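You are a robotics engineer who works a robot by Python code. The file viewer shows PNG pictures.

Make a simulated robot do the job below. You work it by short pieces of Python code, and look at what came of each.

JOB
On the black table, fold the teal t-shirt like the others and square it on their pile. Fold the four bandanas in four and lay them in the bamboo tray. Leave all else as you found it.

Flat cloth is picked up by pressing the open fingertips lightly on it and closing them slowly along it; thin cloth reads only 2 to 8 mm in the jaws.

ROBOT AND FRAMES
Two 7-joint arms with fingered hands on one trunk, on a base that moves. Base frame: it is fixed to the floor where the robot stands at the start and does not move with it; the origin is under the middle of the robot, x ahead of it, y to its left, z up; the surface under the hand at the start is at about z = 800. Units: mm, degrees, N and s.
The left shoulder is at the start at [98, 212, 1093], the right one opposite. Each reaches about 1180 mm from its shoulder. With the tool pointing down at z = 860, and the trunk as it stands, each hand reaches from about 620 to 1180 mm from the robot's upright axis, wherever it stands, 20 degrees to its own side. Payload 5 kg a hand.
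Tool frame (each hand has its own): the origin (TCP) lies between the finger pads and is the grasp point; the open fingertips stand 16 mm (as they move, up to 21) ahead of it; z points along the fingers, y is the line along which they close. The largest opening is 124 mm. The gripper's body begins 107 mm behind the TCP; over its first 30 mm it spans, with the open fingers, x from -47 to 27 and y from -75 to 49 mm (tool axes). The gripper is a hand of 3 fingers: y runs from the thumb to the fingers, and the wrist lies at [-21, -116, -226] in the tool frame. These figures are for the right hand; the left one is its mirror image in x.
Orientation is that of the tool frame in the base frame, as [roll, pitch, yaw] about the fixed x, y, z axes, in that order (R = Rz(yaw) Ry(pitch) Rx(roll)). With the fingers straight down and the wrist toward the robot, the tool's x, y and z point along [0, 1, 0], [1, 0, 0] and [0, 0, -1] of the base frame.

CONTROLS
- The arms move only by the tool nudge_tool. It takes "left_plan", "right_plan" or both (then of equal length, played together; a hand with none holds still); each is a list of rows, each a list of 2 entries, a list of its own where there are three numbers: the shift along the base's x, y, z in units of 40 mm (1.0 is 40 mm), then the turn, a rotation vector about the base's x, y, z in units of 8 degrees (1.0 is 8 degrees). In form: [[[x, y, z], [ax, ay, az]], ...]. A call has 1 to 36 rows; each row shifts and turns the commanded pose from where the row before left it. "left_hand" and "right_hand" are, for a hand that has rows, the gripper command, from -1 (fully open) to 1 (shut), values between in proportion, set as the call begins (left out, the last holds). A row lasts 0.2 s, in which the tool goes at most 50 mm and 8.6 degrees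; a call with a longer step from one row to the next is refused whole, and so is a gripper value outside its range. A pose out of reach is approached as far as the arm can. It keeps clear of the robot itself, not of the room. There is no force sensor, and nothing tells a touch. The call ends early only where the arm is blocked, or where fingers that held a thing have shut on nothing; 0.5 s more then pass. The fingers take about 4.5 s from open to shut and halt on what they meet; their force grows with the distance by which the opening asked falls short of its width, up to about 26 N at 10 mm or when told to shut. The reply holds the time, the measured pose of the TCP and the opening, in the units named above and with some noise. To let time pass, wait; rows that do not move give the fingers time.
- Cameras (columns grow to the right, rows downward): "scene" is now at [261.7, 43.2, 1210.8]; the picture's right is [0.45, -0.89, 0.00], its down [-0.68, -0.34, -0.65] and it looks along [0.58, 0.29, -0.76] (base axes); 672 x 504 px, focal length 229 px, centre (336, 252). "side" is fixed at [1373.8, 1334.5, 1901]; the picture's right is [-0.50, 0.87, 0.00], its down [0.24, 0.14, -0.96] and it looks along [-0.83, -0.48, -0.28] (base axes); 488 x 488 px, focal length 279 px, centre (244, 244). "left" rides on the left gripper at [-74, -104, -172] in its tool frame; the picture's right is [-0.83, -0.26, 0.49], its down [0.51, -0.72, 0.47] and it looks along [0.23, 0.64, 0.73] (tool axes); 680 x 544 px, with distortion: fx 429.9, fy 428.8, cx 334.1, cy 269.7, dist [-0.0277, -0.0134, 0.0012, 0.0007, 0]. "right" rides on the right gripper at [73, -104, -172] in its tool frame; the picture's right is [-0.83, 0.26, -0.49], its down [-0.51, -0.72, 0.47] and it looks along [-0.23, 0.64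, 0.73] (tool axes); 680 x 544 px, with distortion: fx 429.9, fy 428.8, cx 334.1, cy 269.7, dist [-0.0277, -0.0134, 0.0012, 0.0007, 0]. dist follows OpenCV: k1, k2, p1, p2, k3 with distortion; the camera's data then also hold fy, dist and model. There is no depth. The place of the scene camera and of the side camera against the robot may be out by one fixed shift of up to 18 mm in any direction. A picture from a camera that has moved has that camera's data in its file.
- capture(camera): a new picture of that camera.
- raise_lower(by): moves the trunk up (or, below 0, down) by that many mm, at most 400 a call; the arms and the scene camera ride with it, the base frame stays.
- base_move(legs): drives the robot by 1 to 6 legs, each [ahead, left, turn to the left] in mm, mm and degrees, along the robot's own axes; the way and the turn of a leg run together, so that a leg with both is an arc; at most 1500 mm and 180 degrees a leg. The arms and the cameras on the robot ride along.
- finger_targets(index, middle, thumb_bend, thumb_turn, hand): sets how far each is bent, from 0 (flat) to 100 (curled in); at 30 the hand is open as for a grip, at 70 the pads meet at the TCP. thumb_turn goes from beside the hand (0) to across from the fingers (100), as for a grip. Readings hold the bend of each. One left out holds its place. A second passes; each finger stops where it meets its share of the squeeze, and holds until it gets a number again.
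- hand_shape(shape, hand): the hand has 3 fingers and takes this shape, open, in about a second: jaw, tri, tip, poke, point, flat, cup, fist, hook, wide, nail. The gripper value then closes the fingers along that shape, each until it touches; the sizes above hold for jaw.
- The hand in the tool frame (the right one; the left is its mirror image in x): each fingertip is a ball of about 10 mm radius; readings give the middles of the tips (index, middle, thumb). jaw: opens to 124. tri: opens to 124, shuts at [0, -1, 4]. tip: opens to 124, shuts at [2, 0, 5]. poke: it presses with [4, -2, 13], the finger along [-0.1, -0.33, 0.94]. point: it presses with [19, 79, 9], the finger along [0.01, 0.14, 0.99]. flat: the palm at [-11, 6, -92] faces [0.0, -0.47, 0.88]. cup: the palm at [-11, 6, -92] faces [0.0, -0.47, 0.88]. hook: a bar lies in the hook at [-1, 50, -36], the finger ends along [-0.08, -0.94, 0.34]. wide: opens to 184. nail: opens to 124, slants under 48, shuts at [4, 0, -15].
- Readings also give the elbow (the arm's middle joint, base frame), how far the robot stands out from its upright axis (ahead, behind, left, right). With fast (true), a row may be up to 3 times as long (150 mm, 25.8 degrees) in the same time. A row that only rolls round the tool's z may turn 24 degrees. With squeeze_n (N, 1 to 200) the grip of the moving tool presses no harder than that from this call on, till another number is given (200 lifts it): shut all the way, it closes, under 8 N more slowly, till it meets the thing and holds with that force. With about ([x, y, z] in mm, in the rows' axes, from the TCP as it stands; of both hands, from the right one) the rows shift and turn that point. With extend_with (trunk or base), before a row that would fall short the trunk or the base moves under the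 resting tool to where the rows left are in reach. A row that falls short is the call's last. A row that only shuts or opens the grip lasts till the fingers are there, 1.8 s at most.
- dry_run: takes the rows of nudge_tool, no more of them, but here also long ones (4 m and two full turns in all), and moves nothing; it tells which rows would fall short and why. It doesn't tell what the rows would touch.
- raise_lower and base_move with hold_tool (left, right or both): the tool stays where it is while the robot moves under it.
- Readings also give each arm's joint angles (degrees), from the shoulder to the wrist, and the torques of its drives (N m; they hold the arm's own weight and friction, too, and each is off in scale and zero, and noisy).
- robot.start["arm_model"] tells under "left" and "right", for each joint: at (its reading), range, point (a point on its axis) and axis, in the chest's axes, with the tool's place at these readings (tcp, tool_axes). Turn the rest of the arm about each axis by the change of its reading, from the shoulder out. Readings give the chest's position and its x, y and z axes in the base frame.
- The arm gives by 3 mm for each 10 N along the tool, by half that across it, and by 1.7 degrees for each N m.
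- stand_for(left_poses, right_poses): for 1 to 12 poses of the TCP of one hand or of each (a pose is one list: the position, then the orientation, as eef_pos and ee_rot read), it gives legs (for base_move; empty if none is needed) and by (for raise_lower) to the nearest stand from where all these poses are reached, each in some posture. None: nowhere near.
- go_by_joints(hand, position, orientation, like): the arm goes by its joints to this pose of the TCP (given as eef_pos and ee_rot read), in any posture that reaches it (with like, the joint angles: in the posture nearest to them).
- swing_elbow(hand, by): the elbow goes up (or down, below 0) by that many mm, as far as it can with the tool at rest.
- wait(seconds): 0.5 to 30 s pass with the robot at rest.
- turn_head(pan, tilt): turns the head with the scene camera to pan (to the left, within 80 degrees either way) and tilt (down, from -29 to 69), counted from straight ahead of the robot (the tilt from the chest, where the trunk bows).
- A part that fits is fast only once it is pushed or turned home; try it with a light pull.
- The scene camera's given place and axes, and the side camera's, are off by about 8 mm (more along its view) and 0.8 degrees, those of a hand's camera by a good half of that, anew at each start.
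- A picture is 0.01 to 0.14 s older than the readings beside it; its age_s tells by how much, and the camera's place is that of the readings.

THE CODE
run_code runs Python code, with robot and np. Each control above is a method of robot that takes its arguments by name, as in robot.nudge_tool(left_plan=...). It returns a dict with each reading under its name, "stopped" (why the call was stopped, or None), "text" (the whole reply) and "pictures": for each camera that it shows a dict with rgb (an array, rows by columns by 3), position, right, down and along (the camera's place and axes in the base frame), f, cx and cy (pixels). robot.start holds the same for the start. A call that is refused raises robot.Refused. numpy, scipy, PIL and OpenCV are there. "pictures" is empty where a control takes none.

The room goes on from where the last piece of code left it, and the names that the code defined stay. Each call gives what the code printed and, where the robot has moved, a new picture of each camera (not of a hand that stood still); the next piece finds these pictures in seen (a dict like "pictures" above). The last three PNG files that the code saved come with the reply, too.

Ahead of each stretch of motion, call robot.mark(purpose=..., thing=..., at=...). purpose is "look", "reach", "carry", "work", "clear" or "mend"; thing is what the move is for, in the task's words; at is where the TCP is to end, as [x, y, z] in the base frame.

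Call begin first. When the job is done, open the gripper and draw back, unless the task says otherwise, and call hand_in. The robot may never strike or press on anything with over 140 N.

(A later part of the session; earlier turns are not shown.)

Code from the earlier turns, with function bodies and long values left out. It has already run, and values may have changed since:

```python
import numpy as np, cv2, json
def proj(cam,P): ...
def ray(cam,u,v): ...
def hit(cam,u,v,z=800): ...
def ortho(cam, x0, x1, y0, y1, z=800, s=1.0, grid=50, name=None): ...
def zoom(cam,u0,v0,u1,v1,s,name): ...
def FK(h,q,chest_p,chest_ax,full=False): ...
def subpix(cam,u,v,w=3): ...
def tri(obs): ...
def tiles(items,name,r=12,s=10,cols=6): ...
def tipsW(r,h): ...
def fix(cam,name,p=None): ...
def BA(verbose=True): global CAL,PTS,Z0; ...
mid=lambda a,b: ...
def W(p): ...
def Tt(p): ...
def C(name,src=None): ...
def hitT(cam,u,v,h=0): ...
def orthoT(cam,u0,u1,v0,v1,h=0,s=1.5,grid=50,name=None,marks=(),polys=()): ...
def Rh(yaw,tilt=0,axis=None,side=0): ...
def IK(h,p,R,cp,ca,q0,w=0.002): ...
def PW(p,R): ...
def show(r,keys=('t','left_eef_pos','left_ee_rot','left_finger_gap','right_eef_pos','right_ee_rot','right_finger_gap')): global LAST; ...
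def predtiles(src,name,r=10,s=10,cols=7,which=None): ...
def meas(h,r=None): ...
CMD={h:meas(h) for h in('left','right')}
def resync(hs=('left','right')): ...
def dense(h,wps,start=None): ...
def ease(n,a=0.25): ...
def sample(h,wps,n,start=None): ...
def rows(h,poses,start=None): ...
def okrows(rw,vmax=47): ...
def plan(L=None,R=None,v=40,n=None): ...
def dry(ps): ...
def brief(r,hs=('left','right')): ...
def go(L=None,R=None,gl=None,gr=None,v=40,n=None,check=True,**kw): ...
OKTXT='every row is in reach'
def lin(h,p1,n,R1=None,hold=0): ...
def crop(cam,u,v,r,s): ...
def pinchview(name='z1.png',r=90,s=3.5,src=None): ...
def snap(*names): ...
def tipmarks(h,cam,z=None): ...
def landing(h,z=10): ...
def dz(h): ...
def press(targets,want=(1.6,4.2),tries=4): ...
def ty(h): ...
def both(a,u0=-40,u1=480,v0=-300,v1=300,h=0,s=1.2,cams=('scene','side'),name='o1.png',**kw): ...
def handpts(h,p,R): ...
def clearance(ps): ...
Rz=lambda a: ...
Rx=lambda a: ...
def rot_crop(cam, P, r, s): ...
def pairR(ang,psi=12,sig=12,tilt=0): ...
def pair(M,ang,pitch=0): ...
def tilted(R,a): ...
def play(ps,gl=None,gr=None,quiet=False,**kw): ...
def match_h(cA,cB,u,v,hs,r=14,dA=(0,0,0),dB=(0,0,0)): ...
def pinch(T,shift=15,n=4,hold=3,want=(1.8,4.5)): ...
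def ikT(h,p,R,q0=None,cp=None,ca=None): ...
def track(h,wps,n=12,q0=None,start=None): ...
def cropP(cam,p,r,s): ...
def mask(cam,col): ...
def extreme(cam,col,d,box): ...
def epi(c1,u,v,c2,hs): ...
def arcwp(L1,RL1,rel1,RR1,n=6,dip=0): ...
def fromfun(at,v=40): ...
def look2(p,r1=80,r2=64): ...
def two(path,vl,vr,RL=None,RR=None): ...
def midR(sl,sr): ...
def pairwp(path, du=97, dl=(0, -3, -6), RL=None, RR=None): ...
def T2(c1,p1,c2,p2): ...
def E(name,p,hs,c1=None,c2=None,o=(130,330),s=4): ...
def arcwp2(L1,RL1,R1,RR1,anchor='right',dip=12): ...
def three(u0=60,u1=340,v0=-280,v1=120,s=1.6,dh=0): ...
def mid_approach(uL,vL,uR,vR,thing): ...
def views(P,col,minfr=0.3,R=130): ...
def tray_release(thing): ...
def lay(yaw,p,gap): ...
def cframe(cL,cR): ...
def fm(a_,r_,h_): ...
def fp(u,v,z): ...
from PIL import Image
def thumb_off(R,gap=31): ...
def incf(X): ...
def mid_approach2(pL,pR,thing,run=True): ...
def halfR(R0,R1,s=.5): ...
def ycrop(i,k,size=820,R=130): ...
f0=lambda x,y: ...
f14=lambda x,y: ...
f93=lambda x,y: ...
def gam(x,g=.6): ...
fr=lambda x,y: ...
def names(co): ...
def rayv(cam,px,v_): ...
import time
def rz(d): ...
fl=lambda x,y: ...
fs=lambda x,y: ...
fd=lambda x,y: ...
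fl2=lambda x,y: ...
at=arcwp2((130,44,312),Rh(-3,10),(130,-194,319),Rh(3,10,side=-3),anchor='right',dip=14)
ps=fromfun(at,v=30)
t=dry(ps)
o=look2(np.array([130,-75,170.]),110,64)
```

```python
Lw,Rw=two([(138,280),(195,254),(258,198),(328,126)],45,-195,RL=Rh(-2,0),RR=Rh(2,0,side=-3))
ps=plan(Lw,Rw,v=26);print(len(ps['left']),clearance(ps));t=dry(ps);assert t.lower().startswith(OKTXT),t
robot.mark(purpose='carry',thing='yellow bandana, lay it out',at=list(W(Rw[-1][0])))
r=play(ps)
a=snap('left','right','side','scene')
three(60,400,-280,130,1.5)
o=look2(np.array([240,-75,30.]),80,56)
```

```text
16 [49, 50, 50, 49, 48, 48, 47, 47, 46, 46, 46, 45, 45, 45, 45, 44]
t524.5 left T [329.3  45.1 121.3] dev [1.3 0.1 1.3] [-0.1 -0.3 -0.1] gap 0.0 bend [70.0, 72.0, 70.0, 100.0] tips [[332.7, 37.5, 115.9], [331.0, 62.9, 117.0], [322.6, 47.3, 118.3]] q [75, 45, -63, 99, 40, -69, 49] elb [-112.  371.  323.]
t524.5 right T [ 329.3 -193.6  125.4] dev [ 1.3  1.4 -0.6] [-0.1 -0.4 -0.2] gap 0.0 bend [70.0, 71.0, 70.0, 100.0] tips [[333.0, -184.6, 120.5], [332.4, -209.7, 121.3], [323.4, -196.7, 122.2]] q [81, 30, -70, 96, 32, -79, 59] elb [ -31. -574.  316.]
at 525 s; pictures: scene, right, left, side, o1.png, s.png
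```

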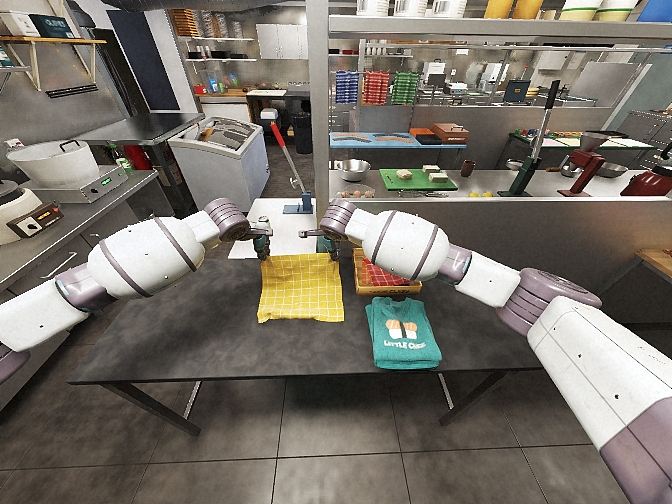

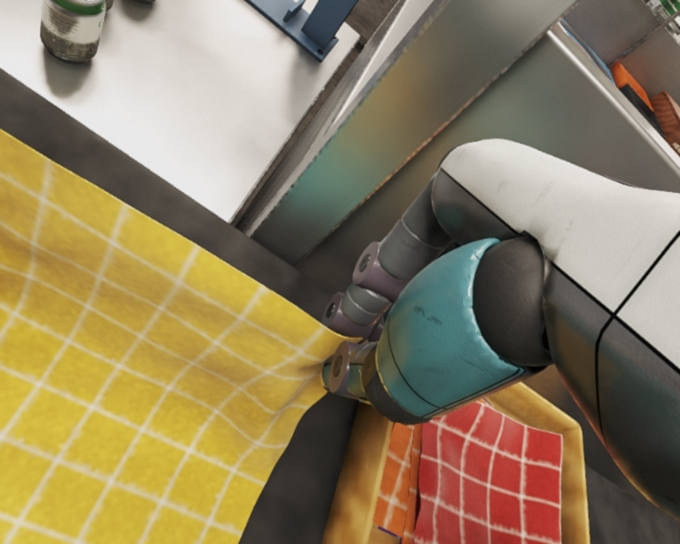

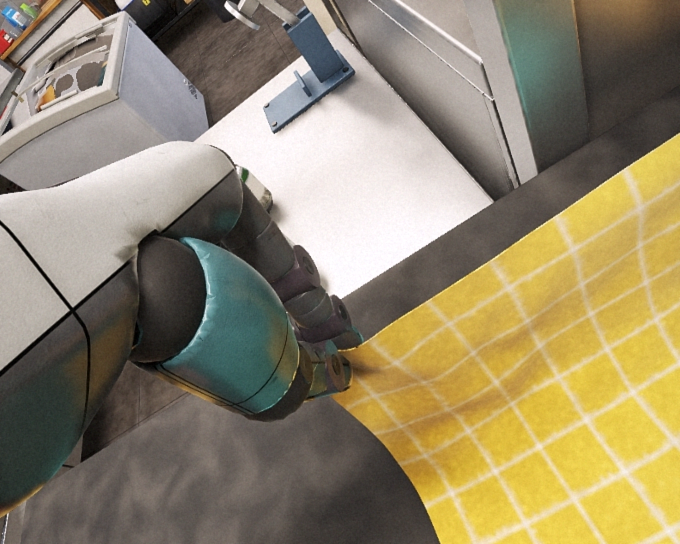

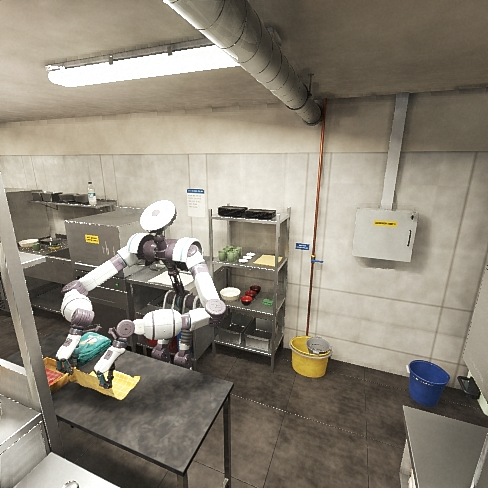

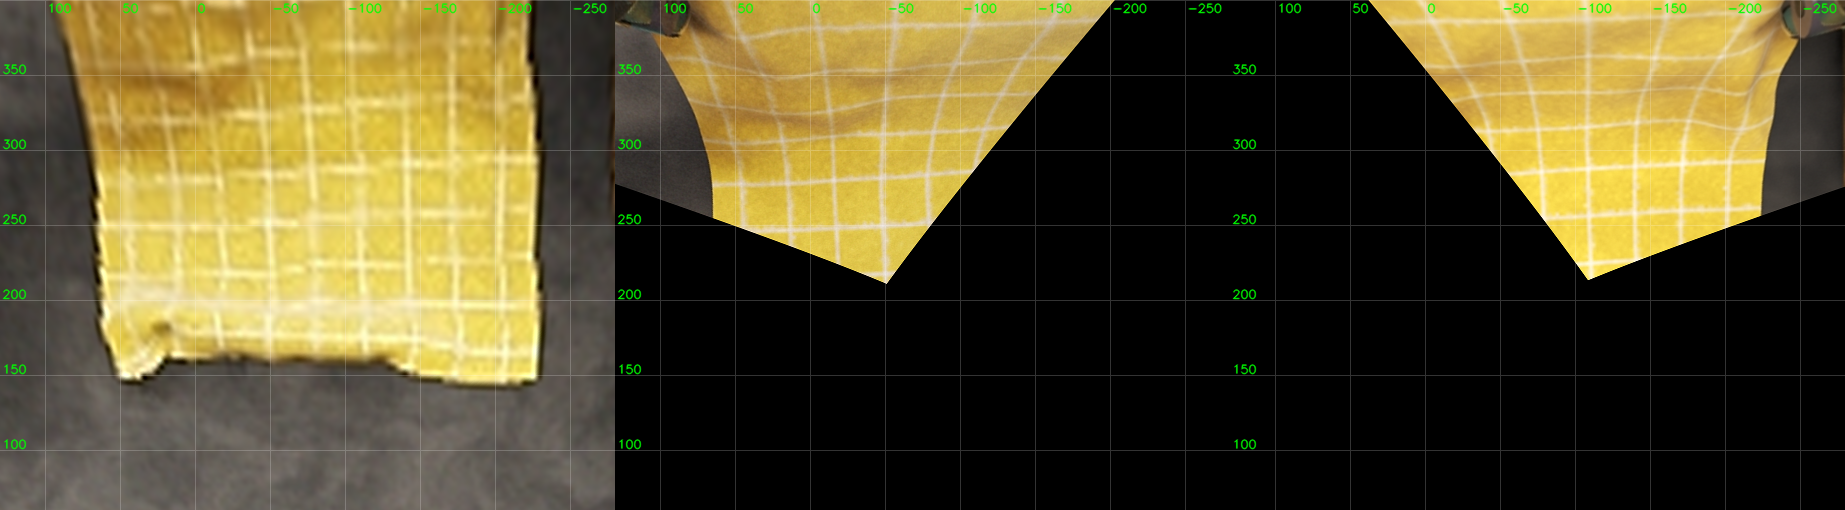

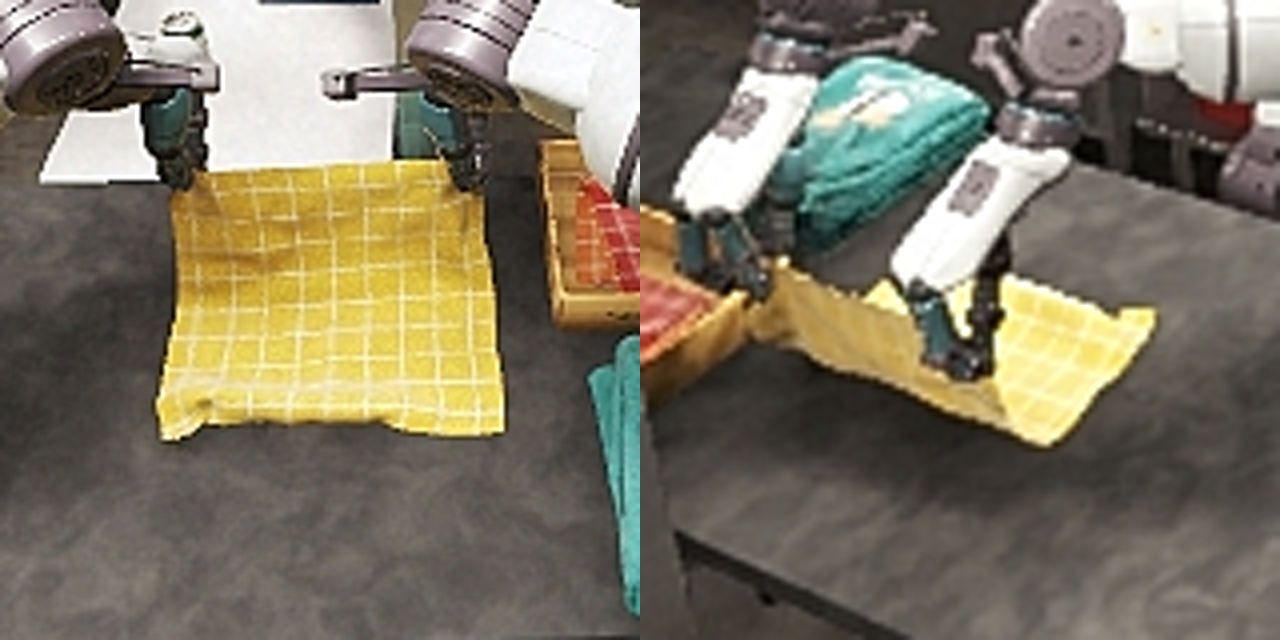

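```python
def avg(nm,n=6): return np.mean([robot.capture(camera=nm)['pictures'][nm]['rgb'].astype(float) for i in range(n)],0).astype(np.uint8)
ms,md=avg('scene'),avg('side')
Image.fromarray(ms).crop((250,292,350,332)).resize((1600,640),Image.BICUBIC).save('c1.png')
Image.fromarray(md).crop((95,360,150,405)).resize((1100,900),Image.BICUBIC).save('c2.png')
```

```text
at 525 s; pictures: c1.png, c2.png
```

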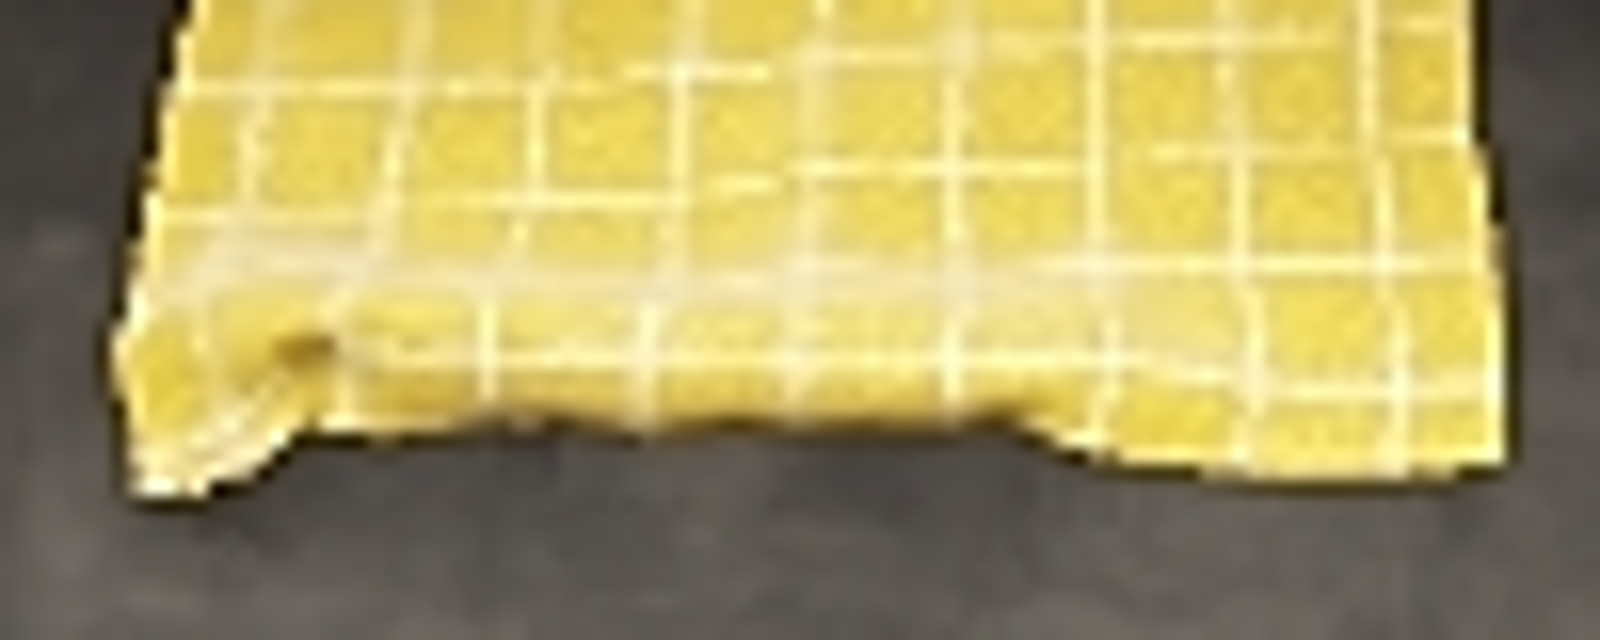

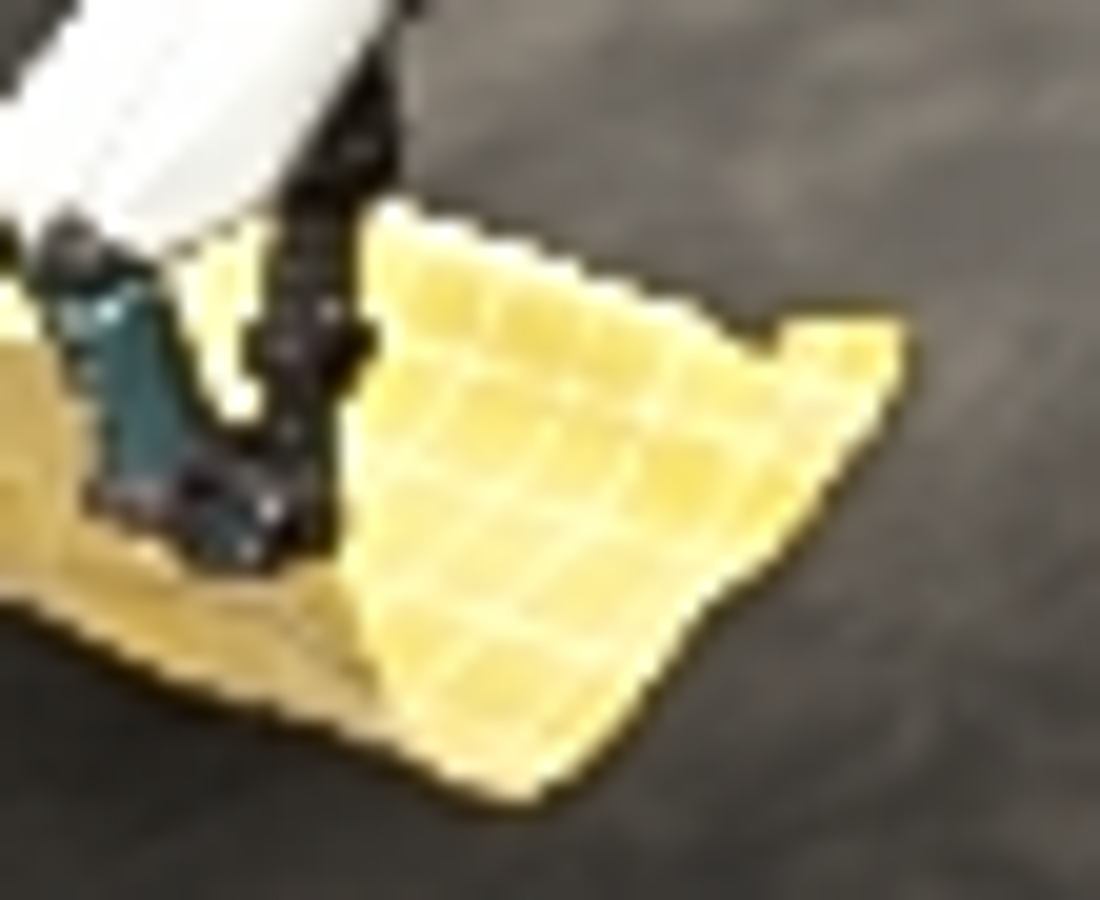

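```python
Lw,Rw=two([(350,152),(372,157),(376,132)],45,-195,RL=Rh(-2,8),RR=Rh(2,8,side=-3))
ps=plan(Lw,Rw,v=20);print(len(ps['left']),clearance(ps));t=dry(ps);assert t.lower().startswith(OKTXT),t
robot.mark(purpose='work',thing='yellow bandana, draw it flat',at=list(W(Rw[-1][0])))
r=play(ps)
a=snap('left','right','side','scene')
three(100,440,-280,130,1.5)
o=look2(np.array([270,-75,30.]),80,56)
```

```text
6 [45, 45, 45, 46, 46, 46]
t526.2 left T [377.3  45.4 126.8] dev [1.3 0.4 0.8] [ 0.2 -0.1 -0.1] gap 0.0 bend [70.0, 72.0, 70.0, 100.0] tips [[381.3, 37.8, 121.9], [379.6, 63.2, 122.7], [371.1, 47.6, 122.9]] q [75, 43, -63, 95, 33, -62, 50] elb [-105.  358.  317.]
t526.2 right T [ 377.8 -193.5  132. ] dev [1.8 1.5 0. ] [-0.3 -0.1 -0.2] gap 0.0 bend [70.0, 71.0, 70.0, 100.0] tips [[382.2, -184.5, 127.7], [381.4, -209.4, 128.6], [371.4, -196.2, 128.4]] q [81, 28, -71, 92, 25, -73, 60] elb [ -27. -566.  315.]
at 527 s; pictures: scene, right, left, side, o1.png, s.png
```

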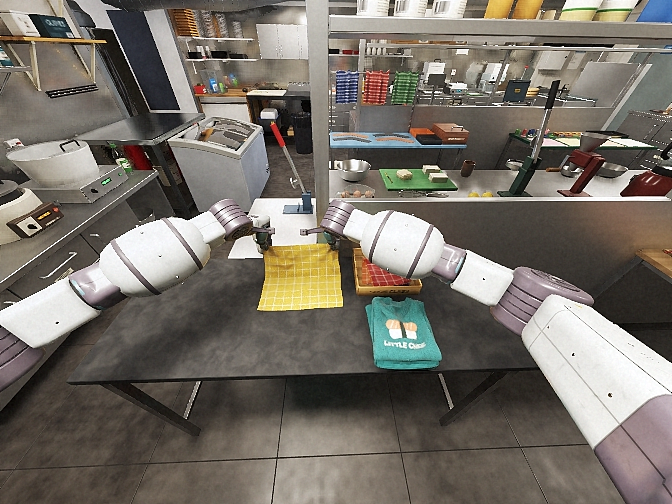

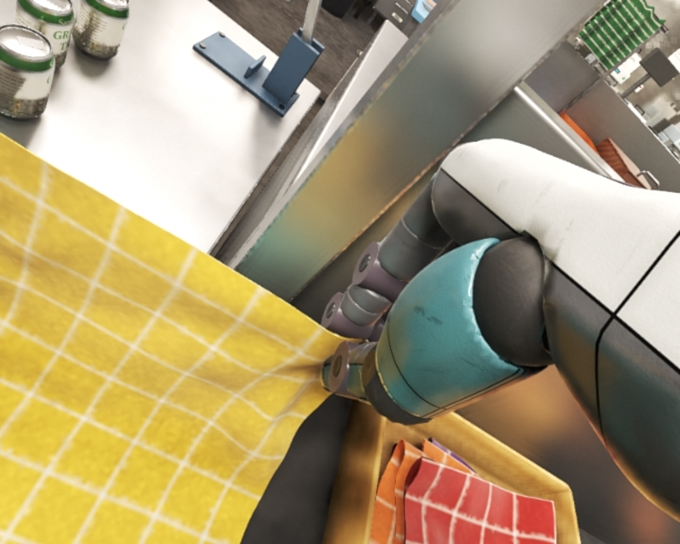

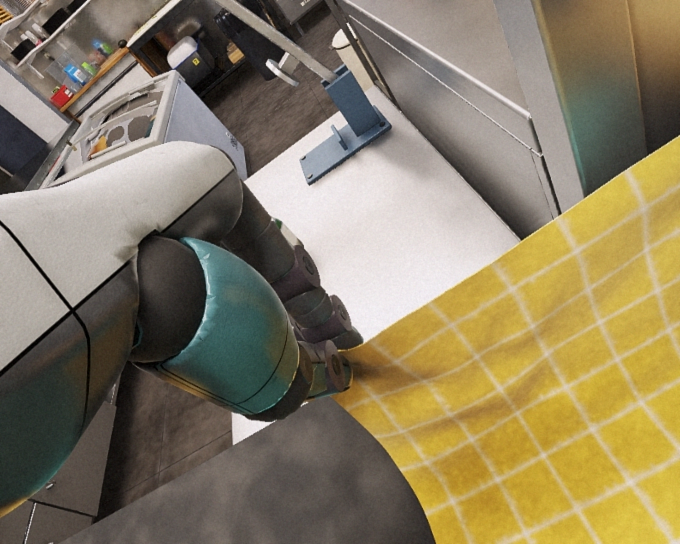

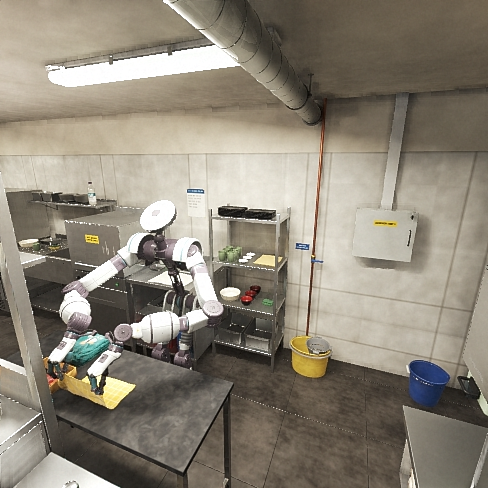

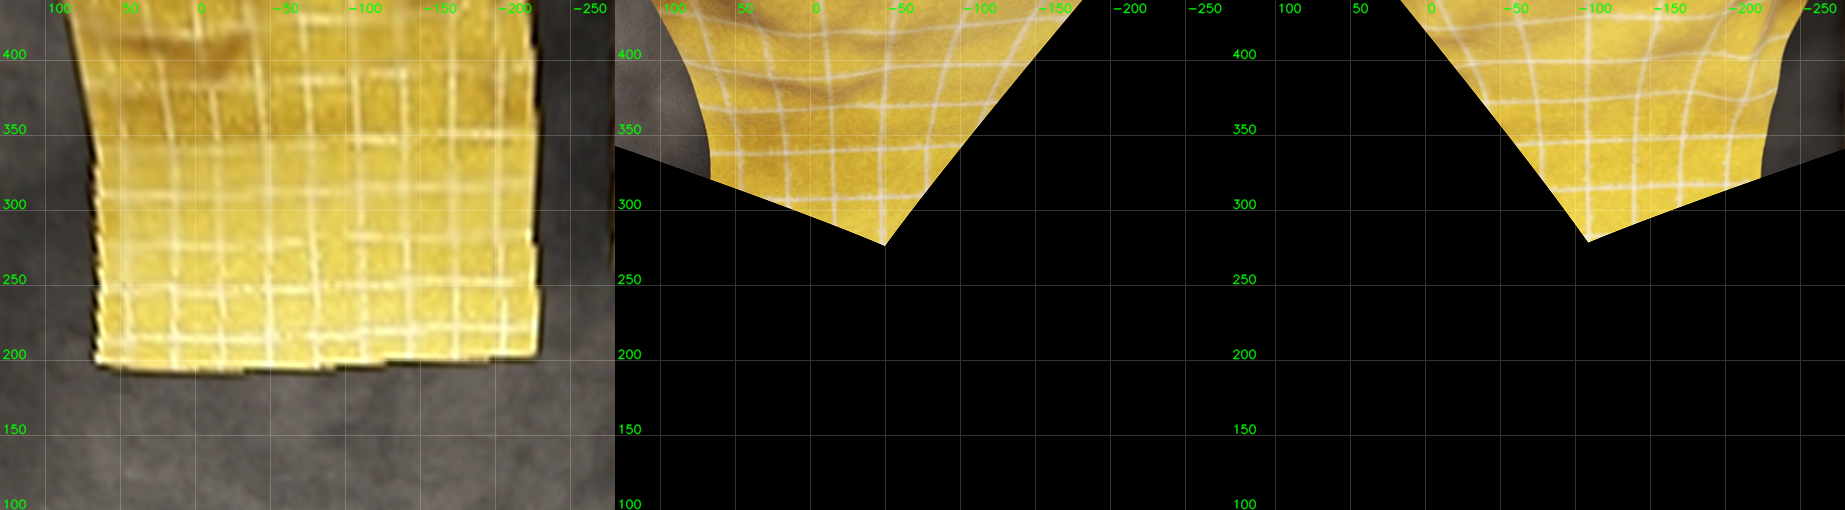

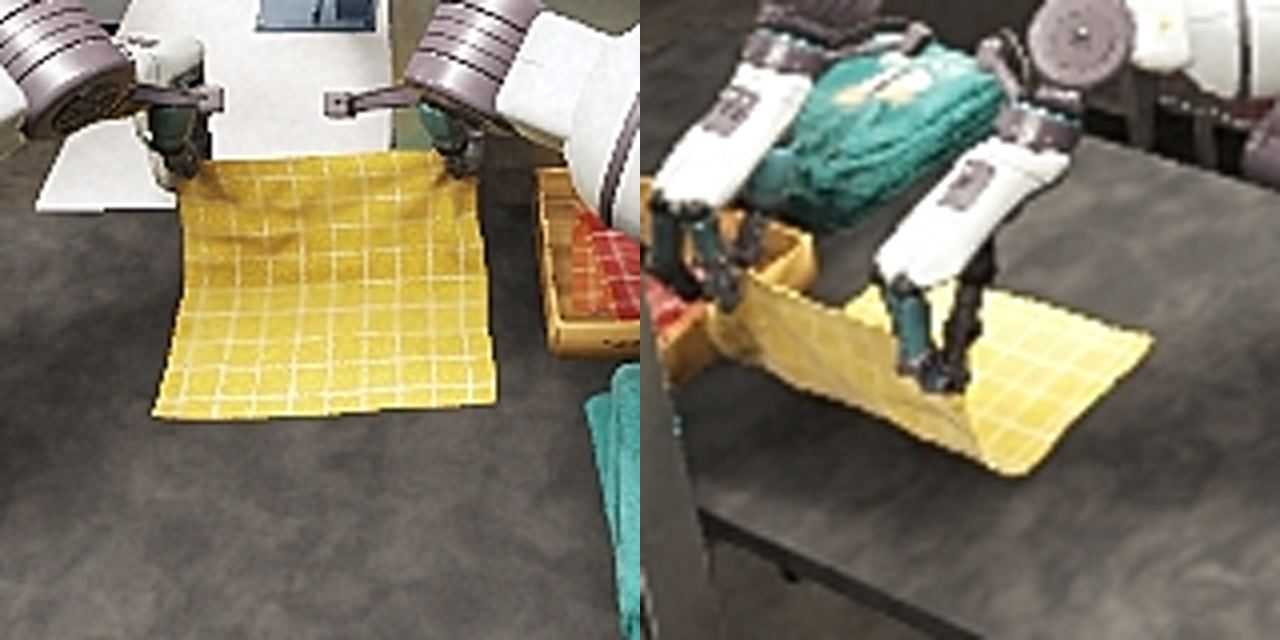

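```python
cf,ang=cframe((192,66),(202,-226));print(ang,incf(CMD['left'][0]),incf(CMD['right'][0]))
pth=[(182,104,8),(164,94,10),(133,72,15),(88,42,20),(40,26,20)]
Lw=[(cf(a_,20.5,h_),Rh(ang-2,t_)) for a_,h_,t_ in pth]
Rw=[(cf(a_,261,h_+8),Rh(ang+1,t_,side=-3)) for a_,h_,t_ in pth]
print(Lw[0][0],Rw[0][0],Lw[-1][0],Rw[-1][0])
ps=plan(Lw,Rw,v=24);print(len(ps['left']),clearance(ps))
t=dry(ps);assert t.lower().startswith(OKTXT),t
robot.mark(purpose='work',thing='yellow bandana, first fold',at=list(W(Rw[-1][0])))
r=play(ps)
a=snap('left','right','side','scene')
three(140,400,-270,110,1.6)
o=look2(np.array([270,-75,10.]),80,56)
```

```text
1.9614176677703405 [183.  27. 126.] [175. 267. 132.]
[374.59500991  51.7412358  104.        ] [ 382.82648564 -188.61785558  112.        ] [232.67820752  46.88107133  26.        ] [ 240.90968325 -193.47802004   34.        ]
10 [46, 44, 45, 45, 45, 46, 46, 46, 46, 46]
t529.0 left T [233.9  47.   27.2] dev [1.2 0.1 1.2] [ 0.1 -0.1 -0. ] gap 0.0 bend [70.0, 72.0, 70.0, 100.0] tips [[239.1, 39.5, 23.4], [236.3, 63.6, 22.6], [228.6, 48.9, 22.0]] q [53, 52, -62, 114, -1, -58, 73] elb [-228.  411.  256.]
t529.0 right T [ 243.2 -192.2   33.7] dev [ 2.3  1.3 -0.3] [-0.1 -0.4 -0.4] gap 0.0 bend [70.0, 71.0, 70.0, 100.0] tips [[247.9, -184.5, 29.9], [247.7, -208.1, 31.0], [237.7, -195.0, 28.8]] q [66, 35, -77, 110, -4, -74, 77] elb [-116. -617.  236.]
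at 529 s; pictures: scene, right, left, side, o1.png, s.png
```

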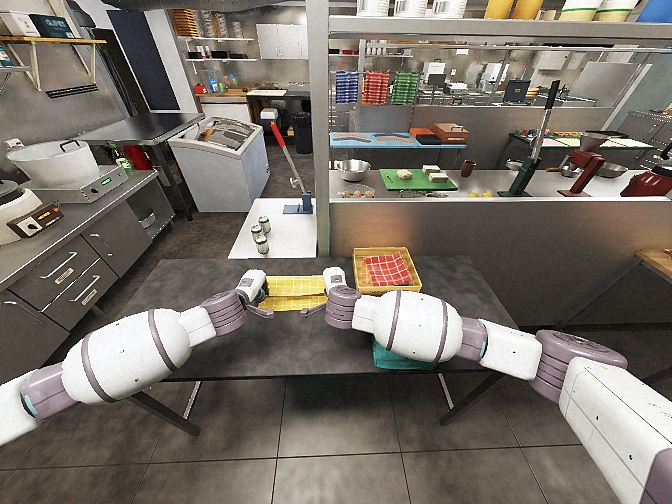

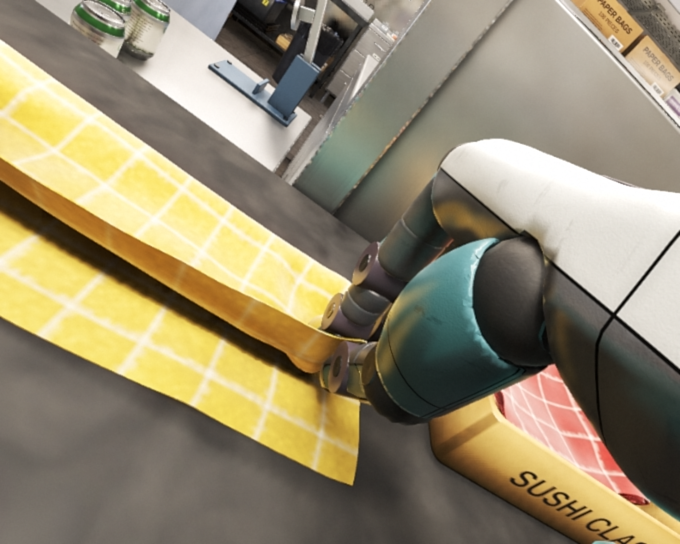

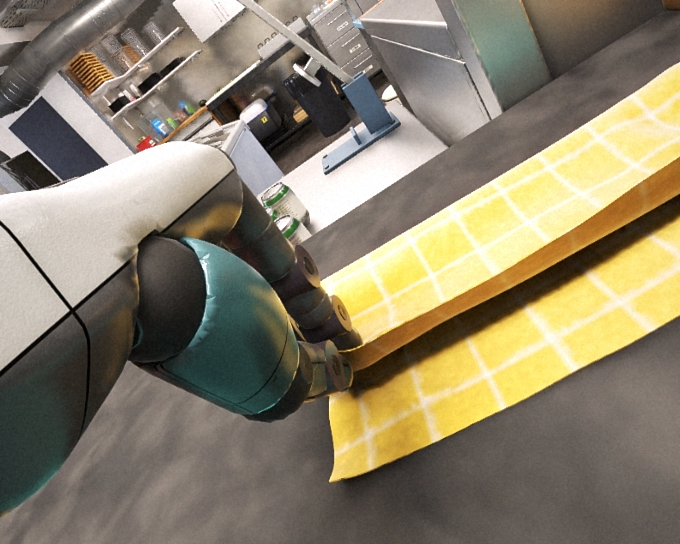

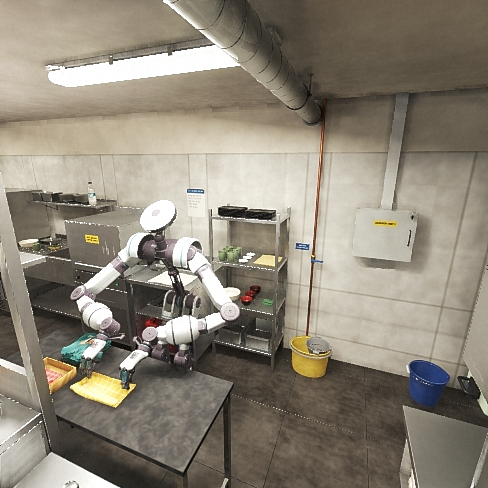

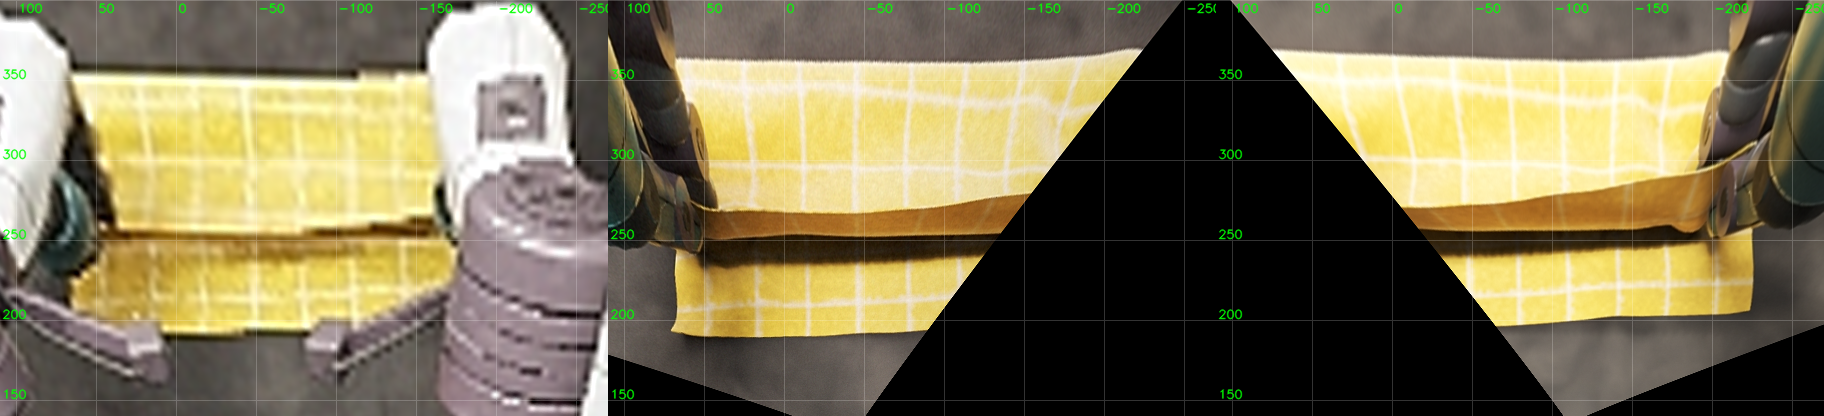

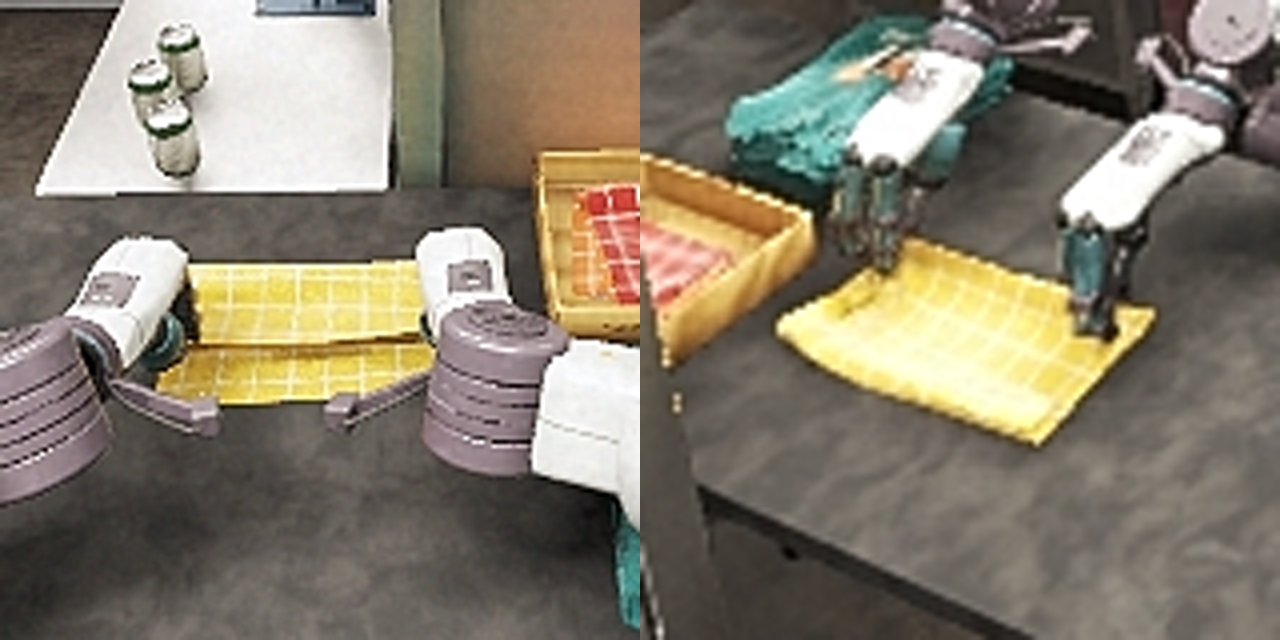

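```python
Lw=[(cf(19,20.5,21),None)];Rw=[(cf(30,261,30),None)]
robot.mark(purpose='work',thing='yellow bandana, first fold',at=list(W(Rw[-1][0])))
r=go(Lw,Rw,v=12,quiet=True)
a=snap('left','right','scene');three(140,400,-270,110,1.6);Image.open('o1.png').save('o0.png')
pl,pr=CMD['left'][0],CMD['right'][0]
Lw=[(cf(2,20,19),None),(cf(-12,22,25),None),(cf(-18,30,70),Rh(ang-16,12))]
Rw=[(cf(8,261,29),None),(cf(-8,260,35),None),(cf(-4,252,85),Rh(ang+16,12))]
ps={'left':lin('left',pl,1,hold=2),'right':lin('right',pr,1,hold=2)}
p2=plan(Lw,Rw,v=20)
for h in ps: ps[h]+=p2[h]
print(clearance(ps));t=dry(ps);assert t.lower().startswith(OKTXT),t
robot.mark(purpose='clear',thing='yellow bandana, first fold',at=list(W(Rw[-1][0])))
r=play(ps,0.72,0.72)
a=snap('left','right','side','scene')
three(140,400,-270,110,1.6)
o=look2(np.array([270,-75,10.]),80,56)
```

```text
[47, 47, 47, 47, 46, 50, 65, 79, 93, 106, 111]
t533.4 left T [176.3  36.2  70.6] dev [1.3 0.8 0.6] [ 0.3  0.1 -0. ] gap 16.9 bend [64.0, 64.0, 65.0, 100.0] tips [[192.8, 23.3, 68.9], [198.4, 47.6, 69.3], [158.2, 40.9, 62.8]] q [60, 60, -66, 122, 20, -54, 59] elb [-233.  451.  318.]
t533.4 right T [ 198.1 -185.1   84.8] dev [ 1.5  0.9 -0.2] [-0.2 -0.2 -0.1] gap 17.4 bend [64.0, 64.0, 65.0, 100.0] tips [[214.0, -170.9, 83.9], [220.6, -194.9, 83.8], [181.1, -191.0, 76.8]] q [72, 42, -76, 118, 17, -65, 64] elb [-113. -665.  290.]
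at 533 s; pictures: scene, right, left, side, o0.png, o1.png, s.png
```

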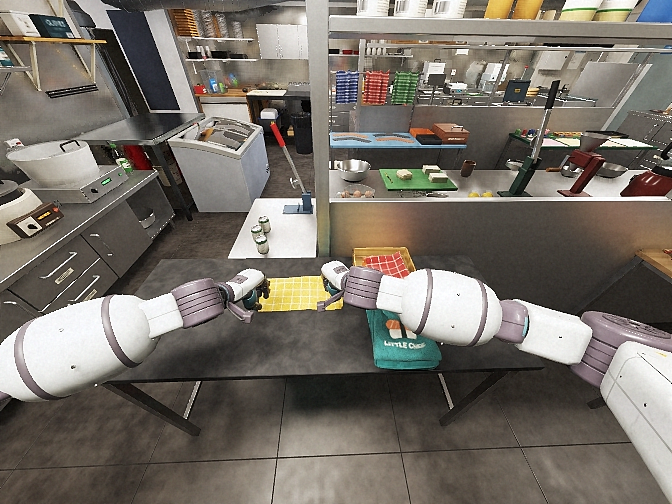

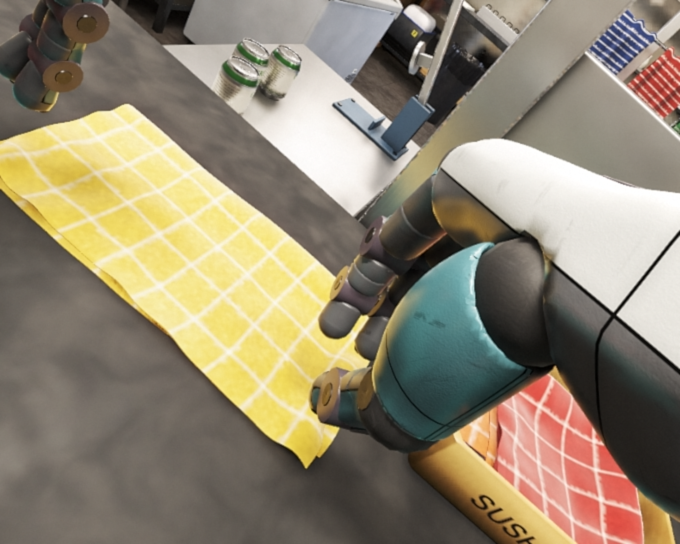

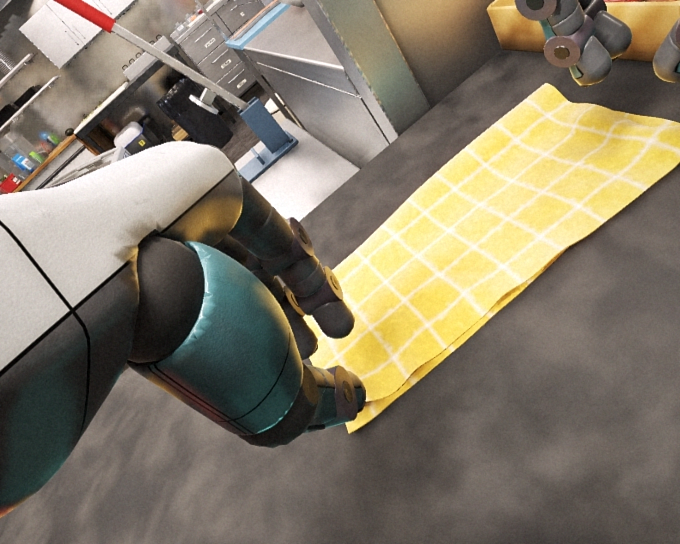

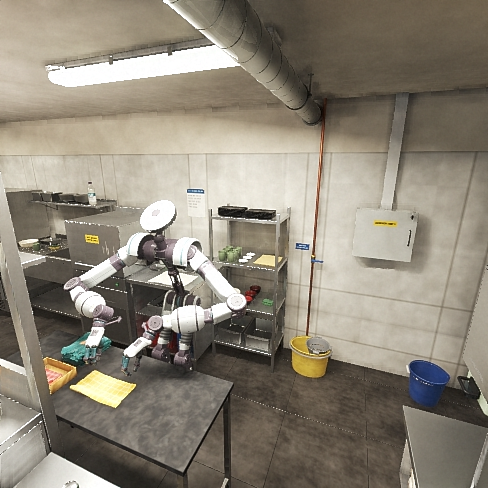

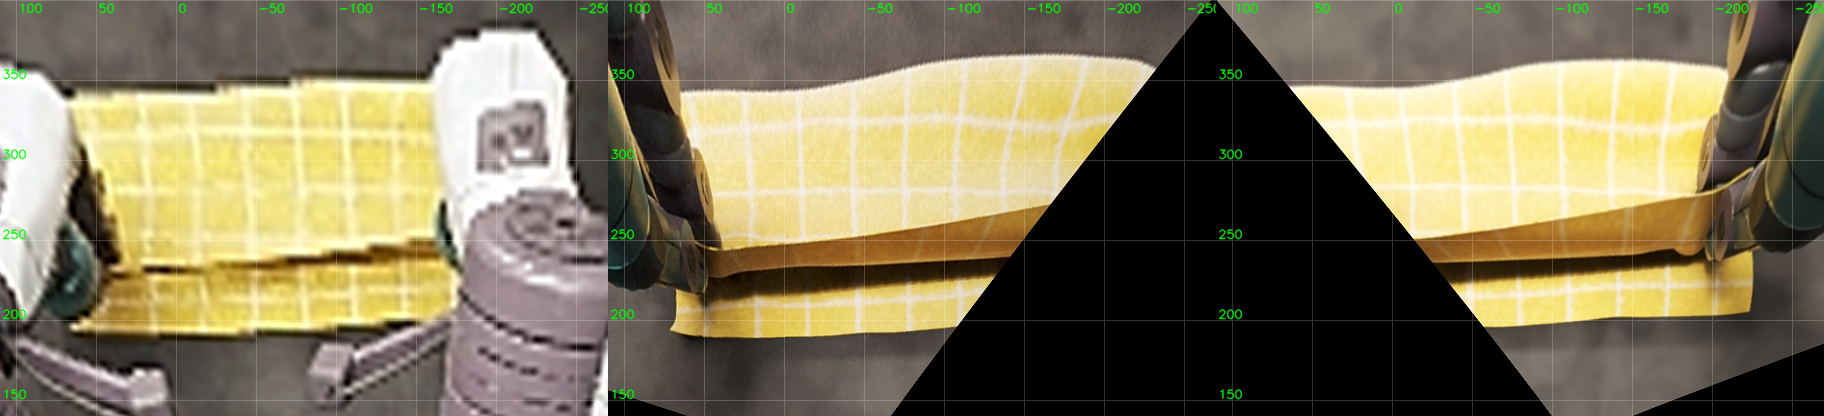

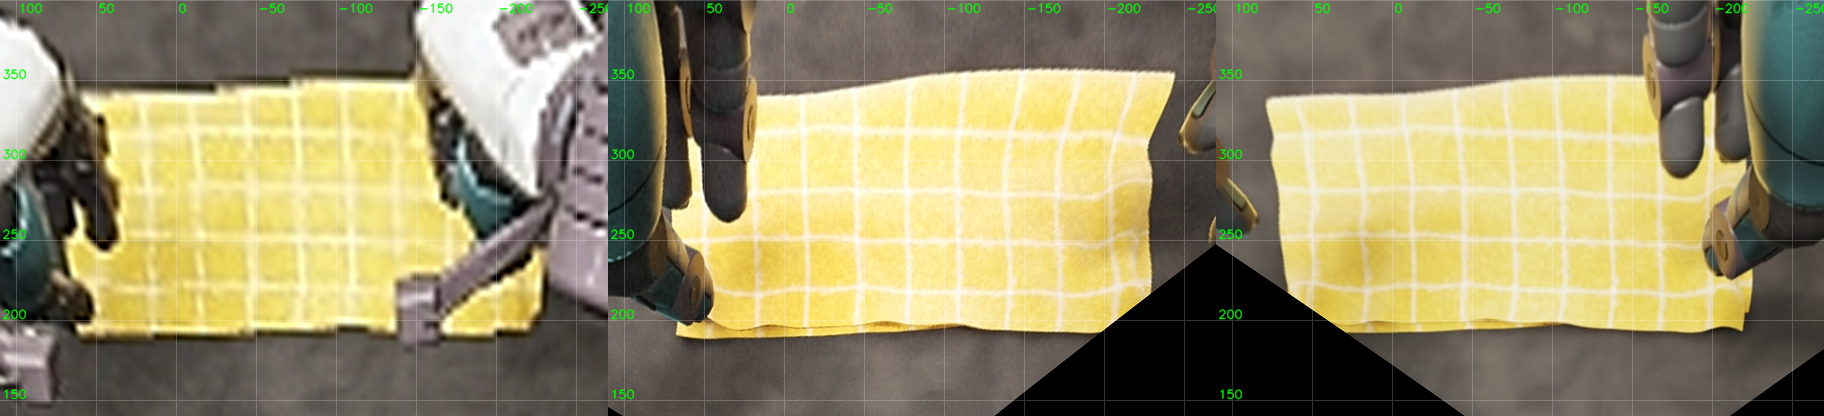

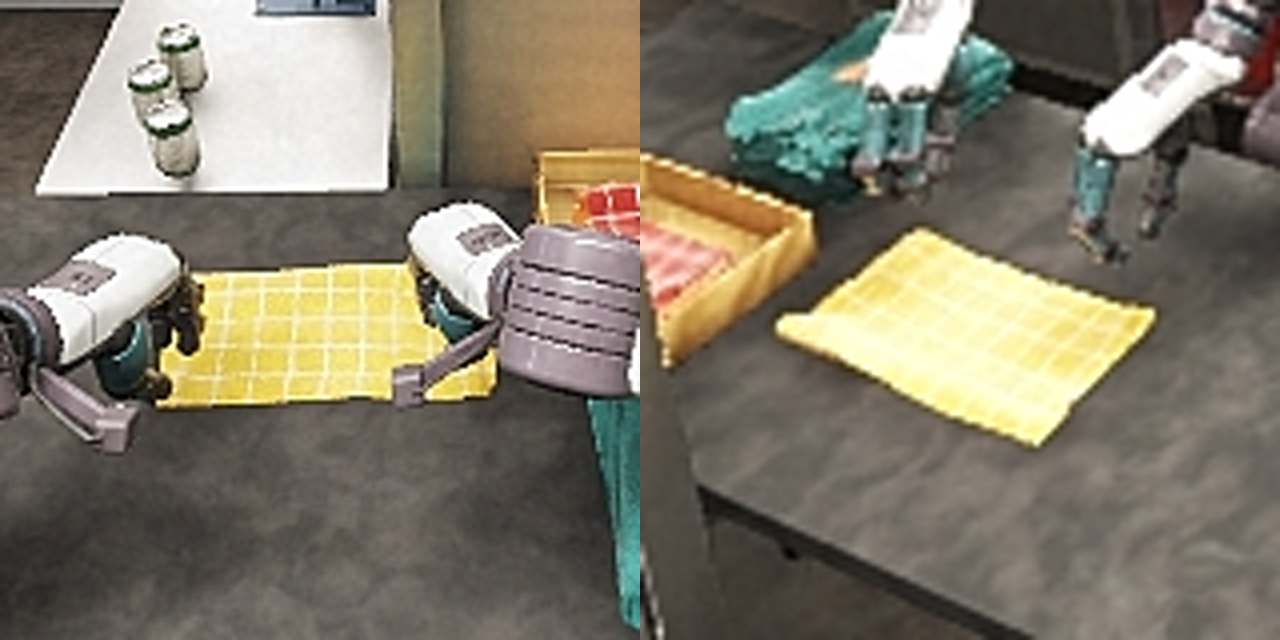

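```python
a,RLm,RRm=mid_approach2((217,-77),(315,-77),'yellow bandana')
```

```text
0.0 13 [119, 136, 125, 109, 90, 71, 54, 43, 39, 35, 26, 20, 19]
every row is in reach
left fingertips at the last pose, as now bent (base frame): [[664.0, 111.0, 838.0], [689.0, 115.0, 839.0], [667.0, 150.0, 839.0]]
right fingertips at the last pose, as now bent (base frame): [[755.0, 163.0, 846.0], [780.0, 167.0, 846.0], [770.0, 128.0, 847.0]]
t536.6 left T [218.1 -76.6  42.4] dev [1.1 0.4 0.4] [ 0.  -0.1 -0.3] gap 48.9 bend [54.0, 54.0, 54.0, 100.0] tips [[209.2, -111.9, 37.3], [235.0, -112.0, 38.0], [217.6, -39.0, 37.8]] q [82, 42, -80, 91, 98, -54, -54] elb [-80. 348. 341.]
t536.6 right T [316.8 -75.6  50. ] dev [1.8 1.4 0. ] [ 0.2 -0.4 -0.2] gap 49.6 bend [54.0, 53.0, 55.0, 100.0] tips [[307.7, -40.1, 45.5], [333.1, -40.3, 45.9], [318.0, -111.4, 45.7]] q [88, 19, -83, 66, 102, -55, -54] elb [  16. -492.  349.]
at 537 s; pictures: scene, right, left, side, o1.png
```

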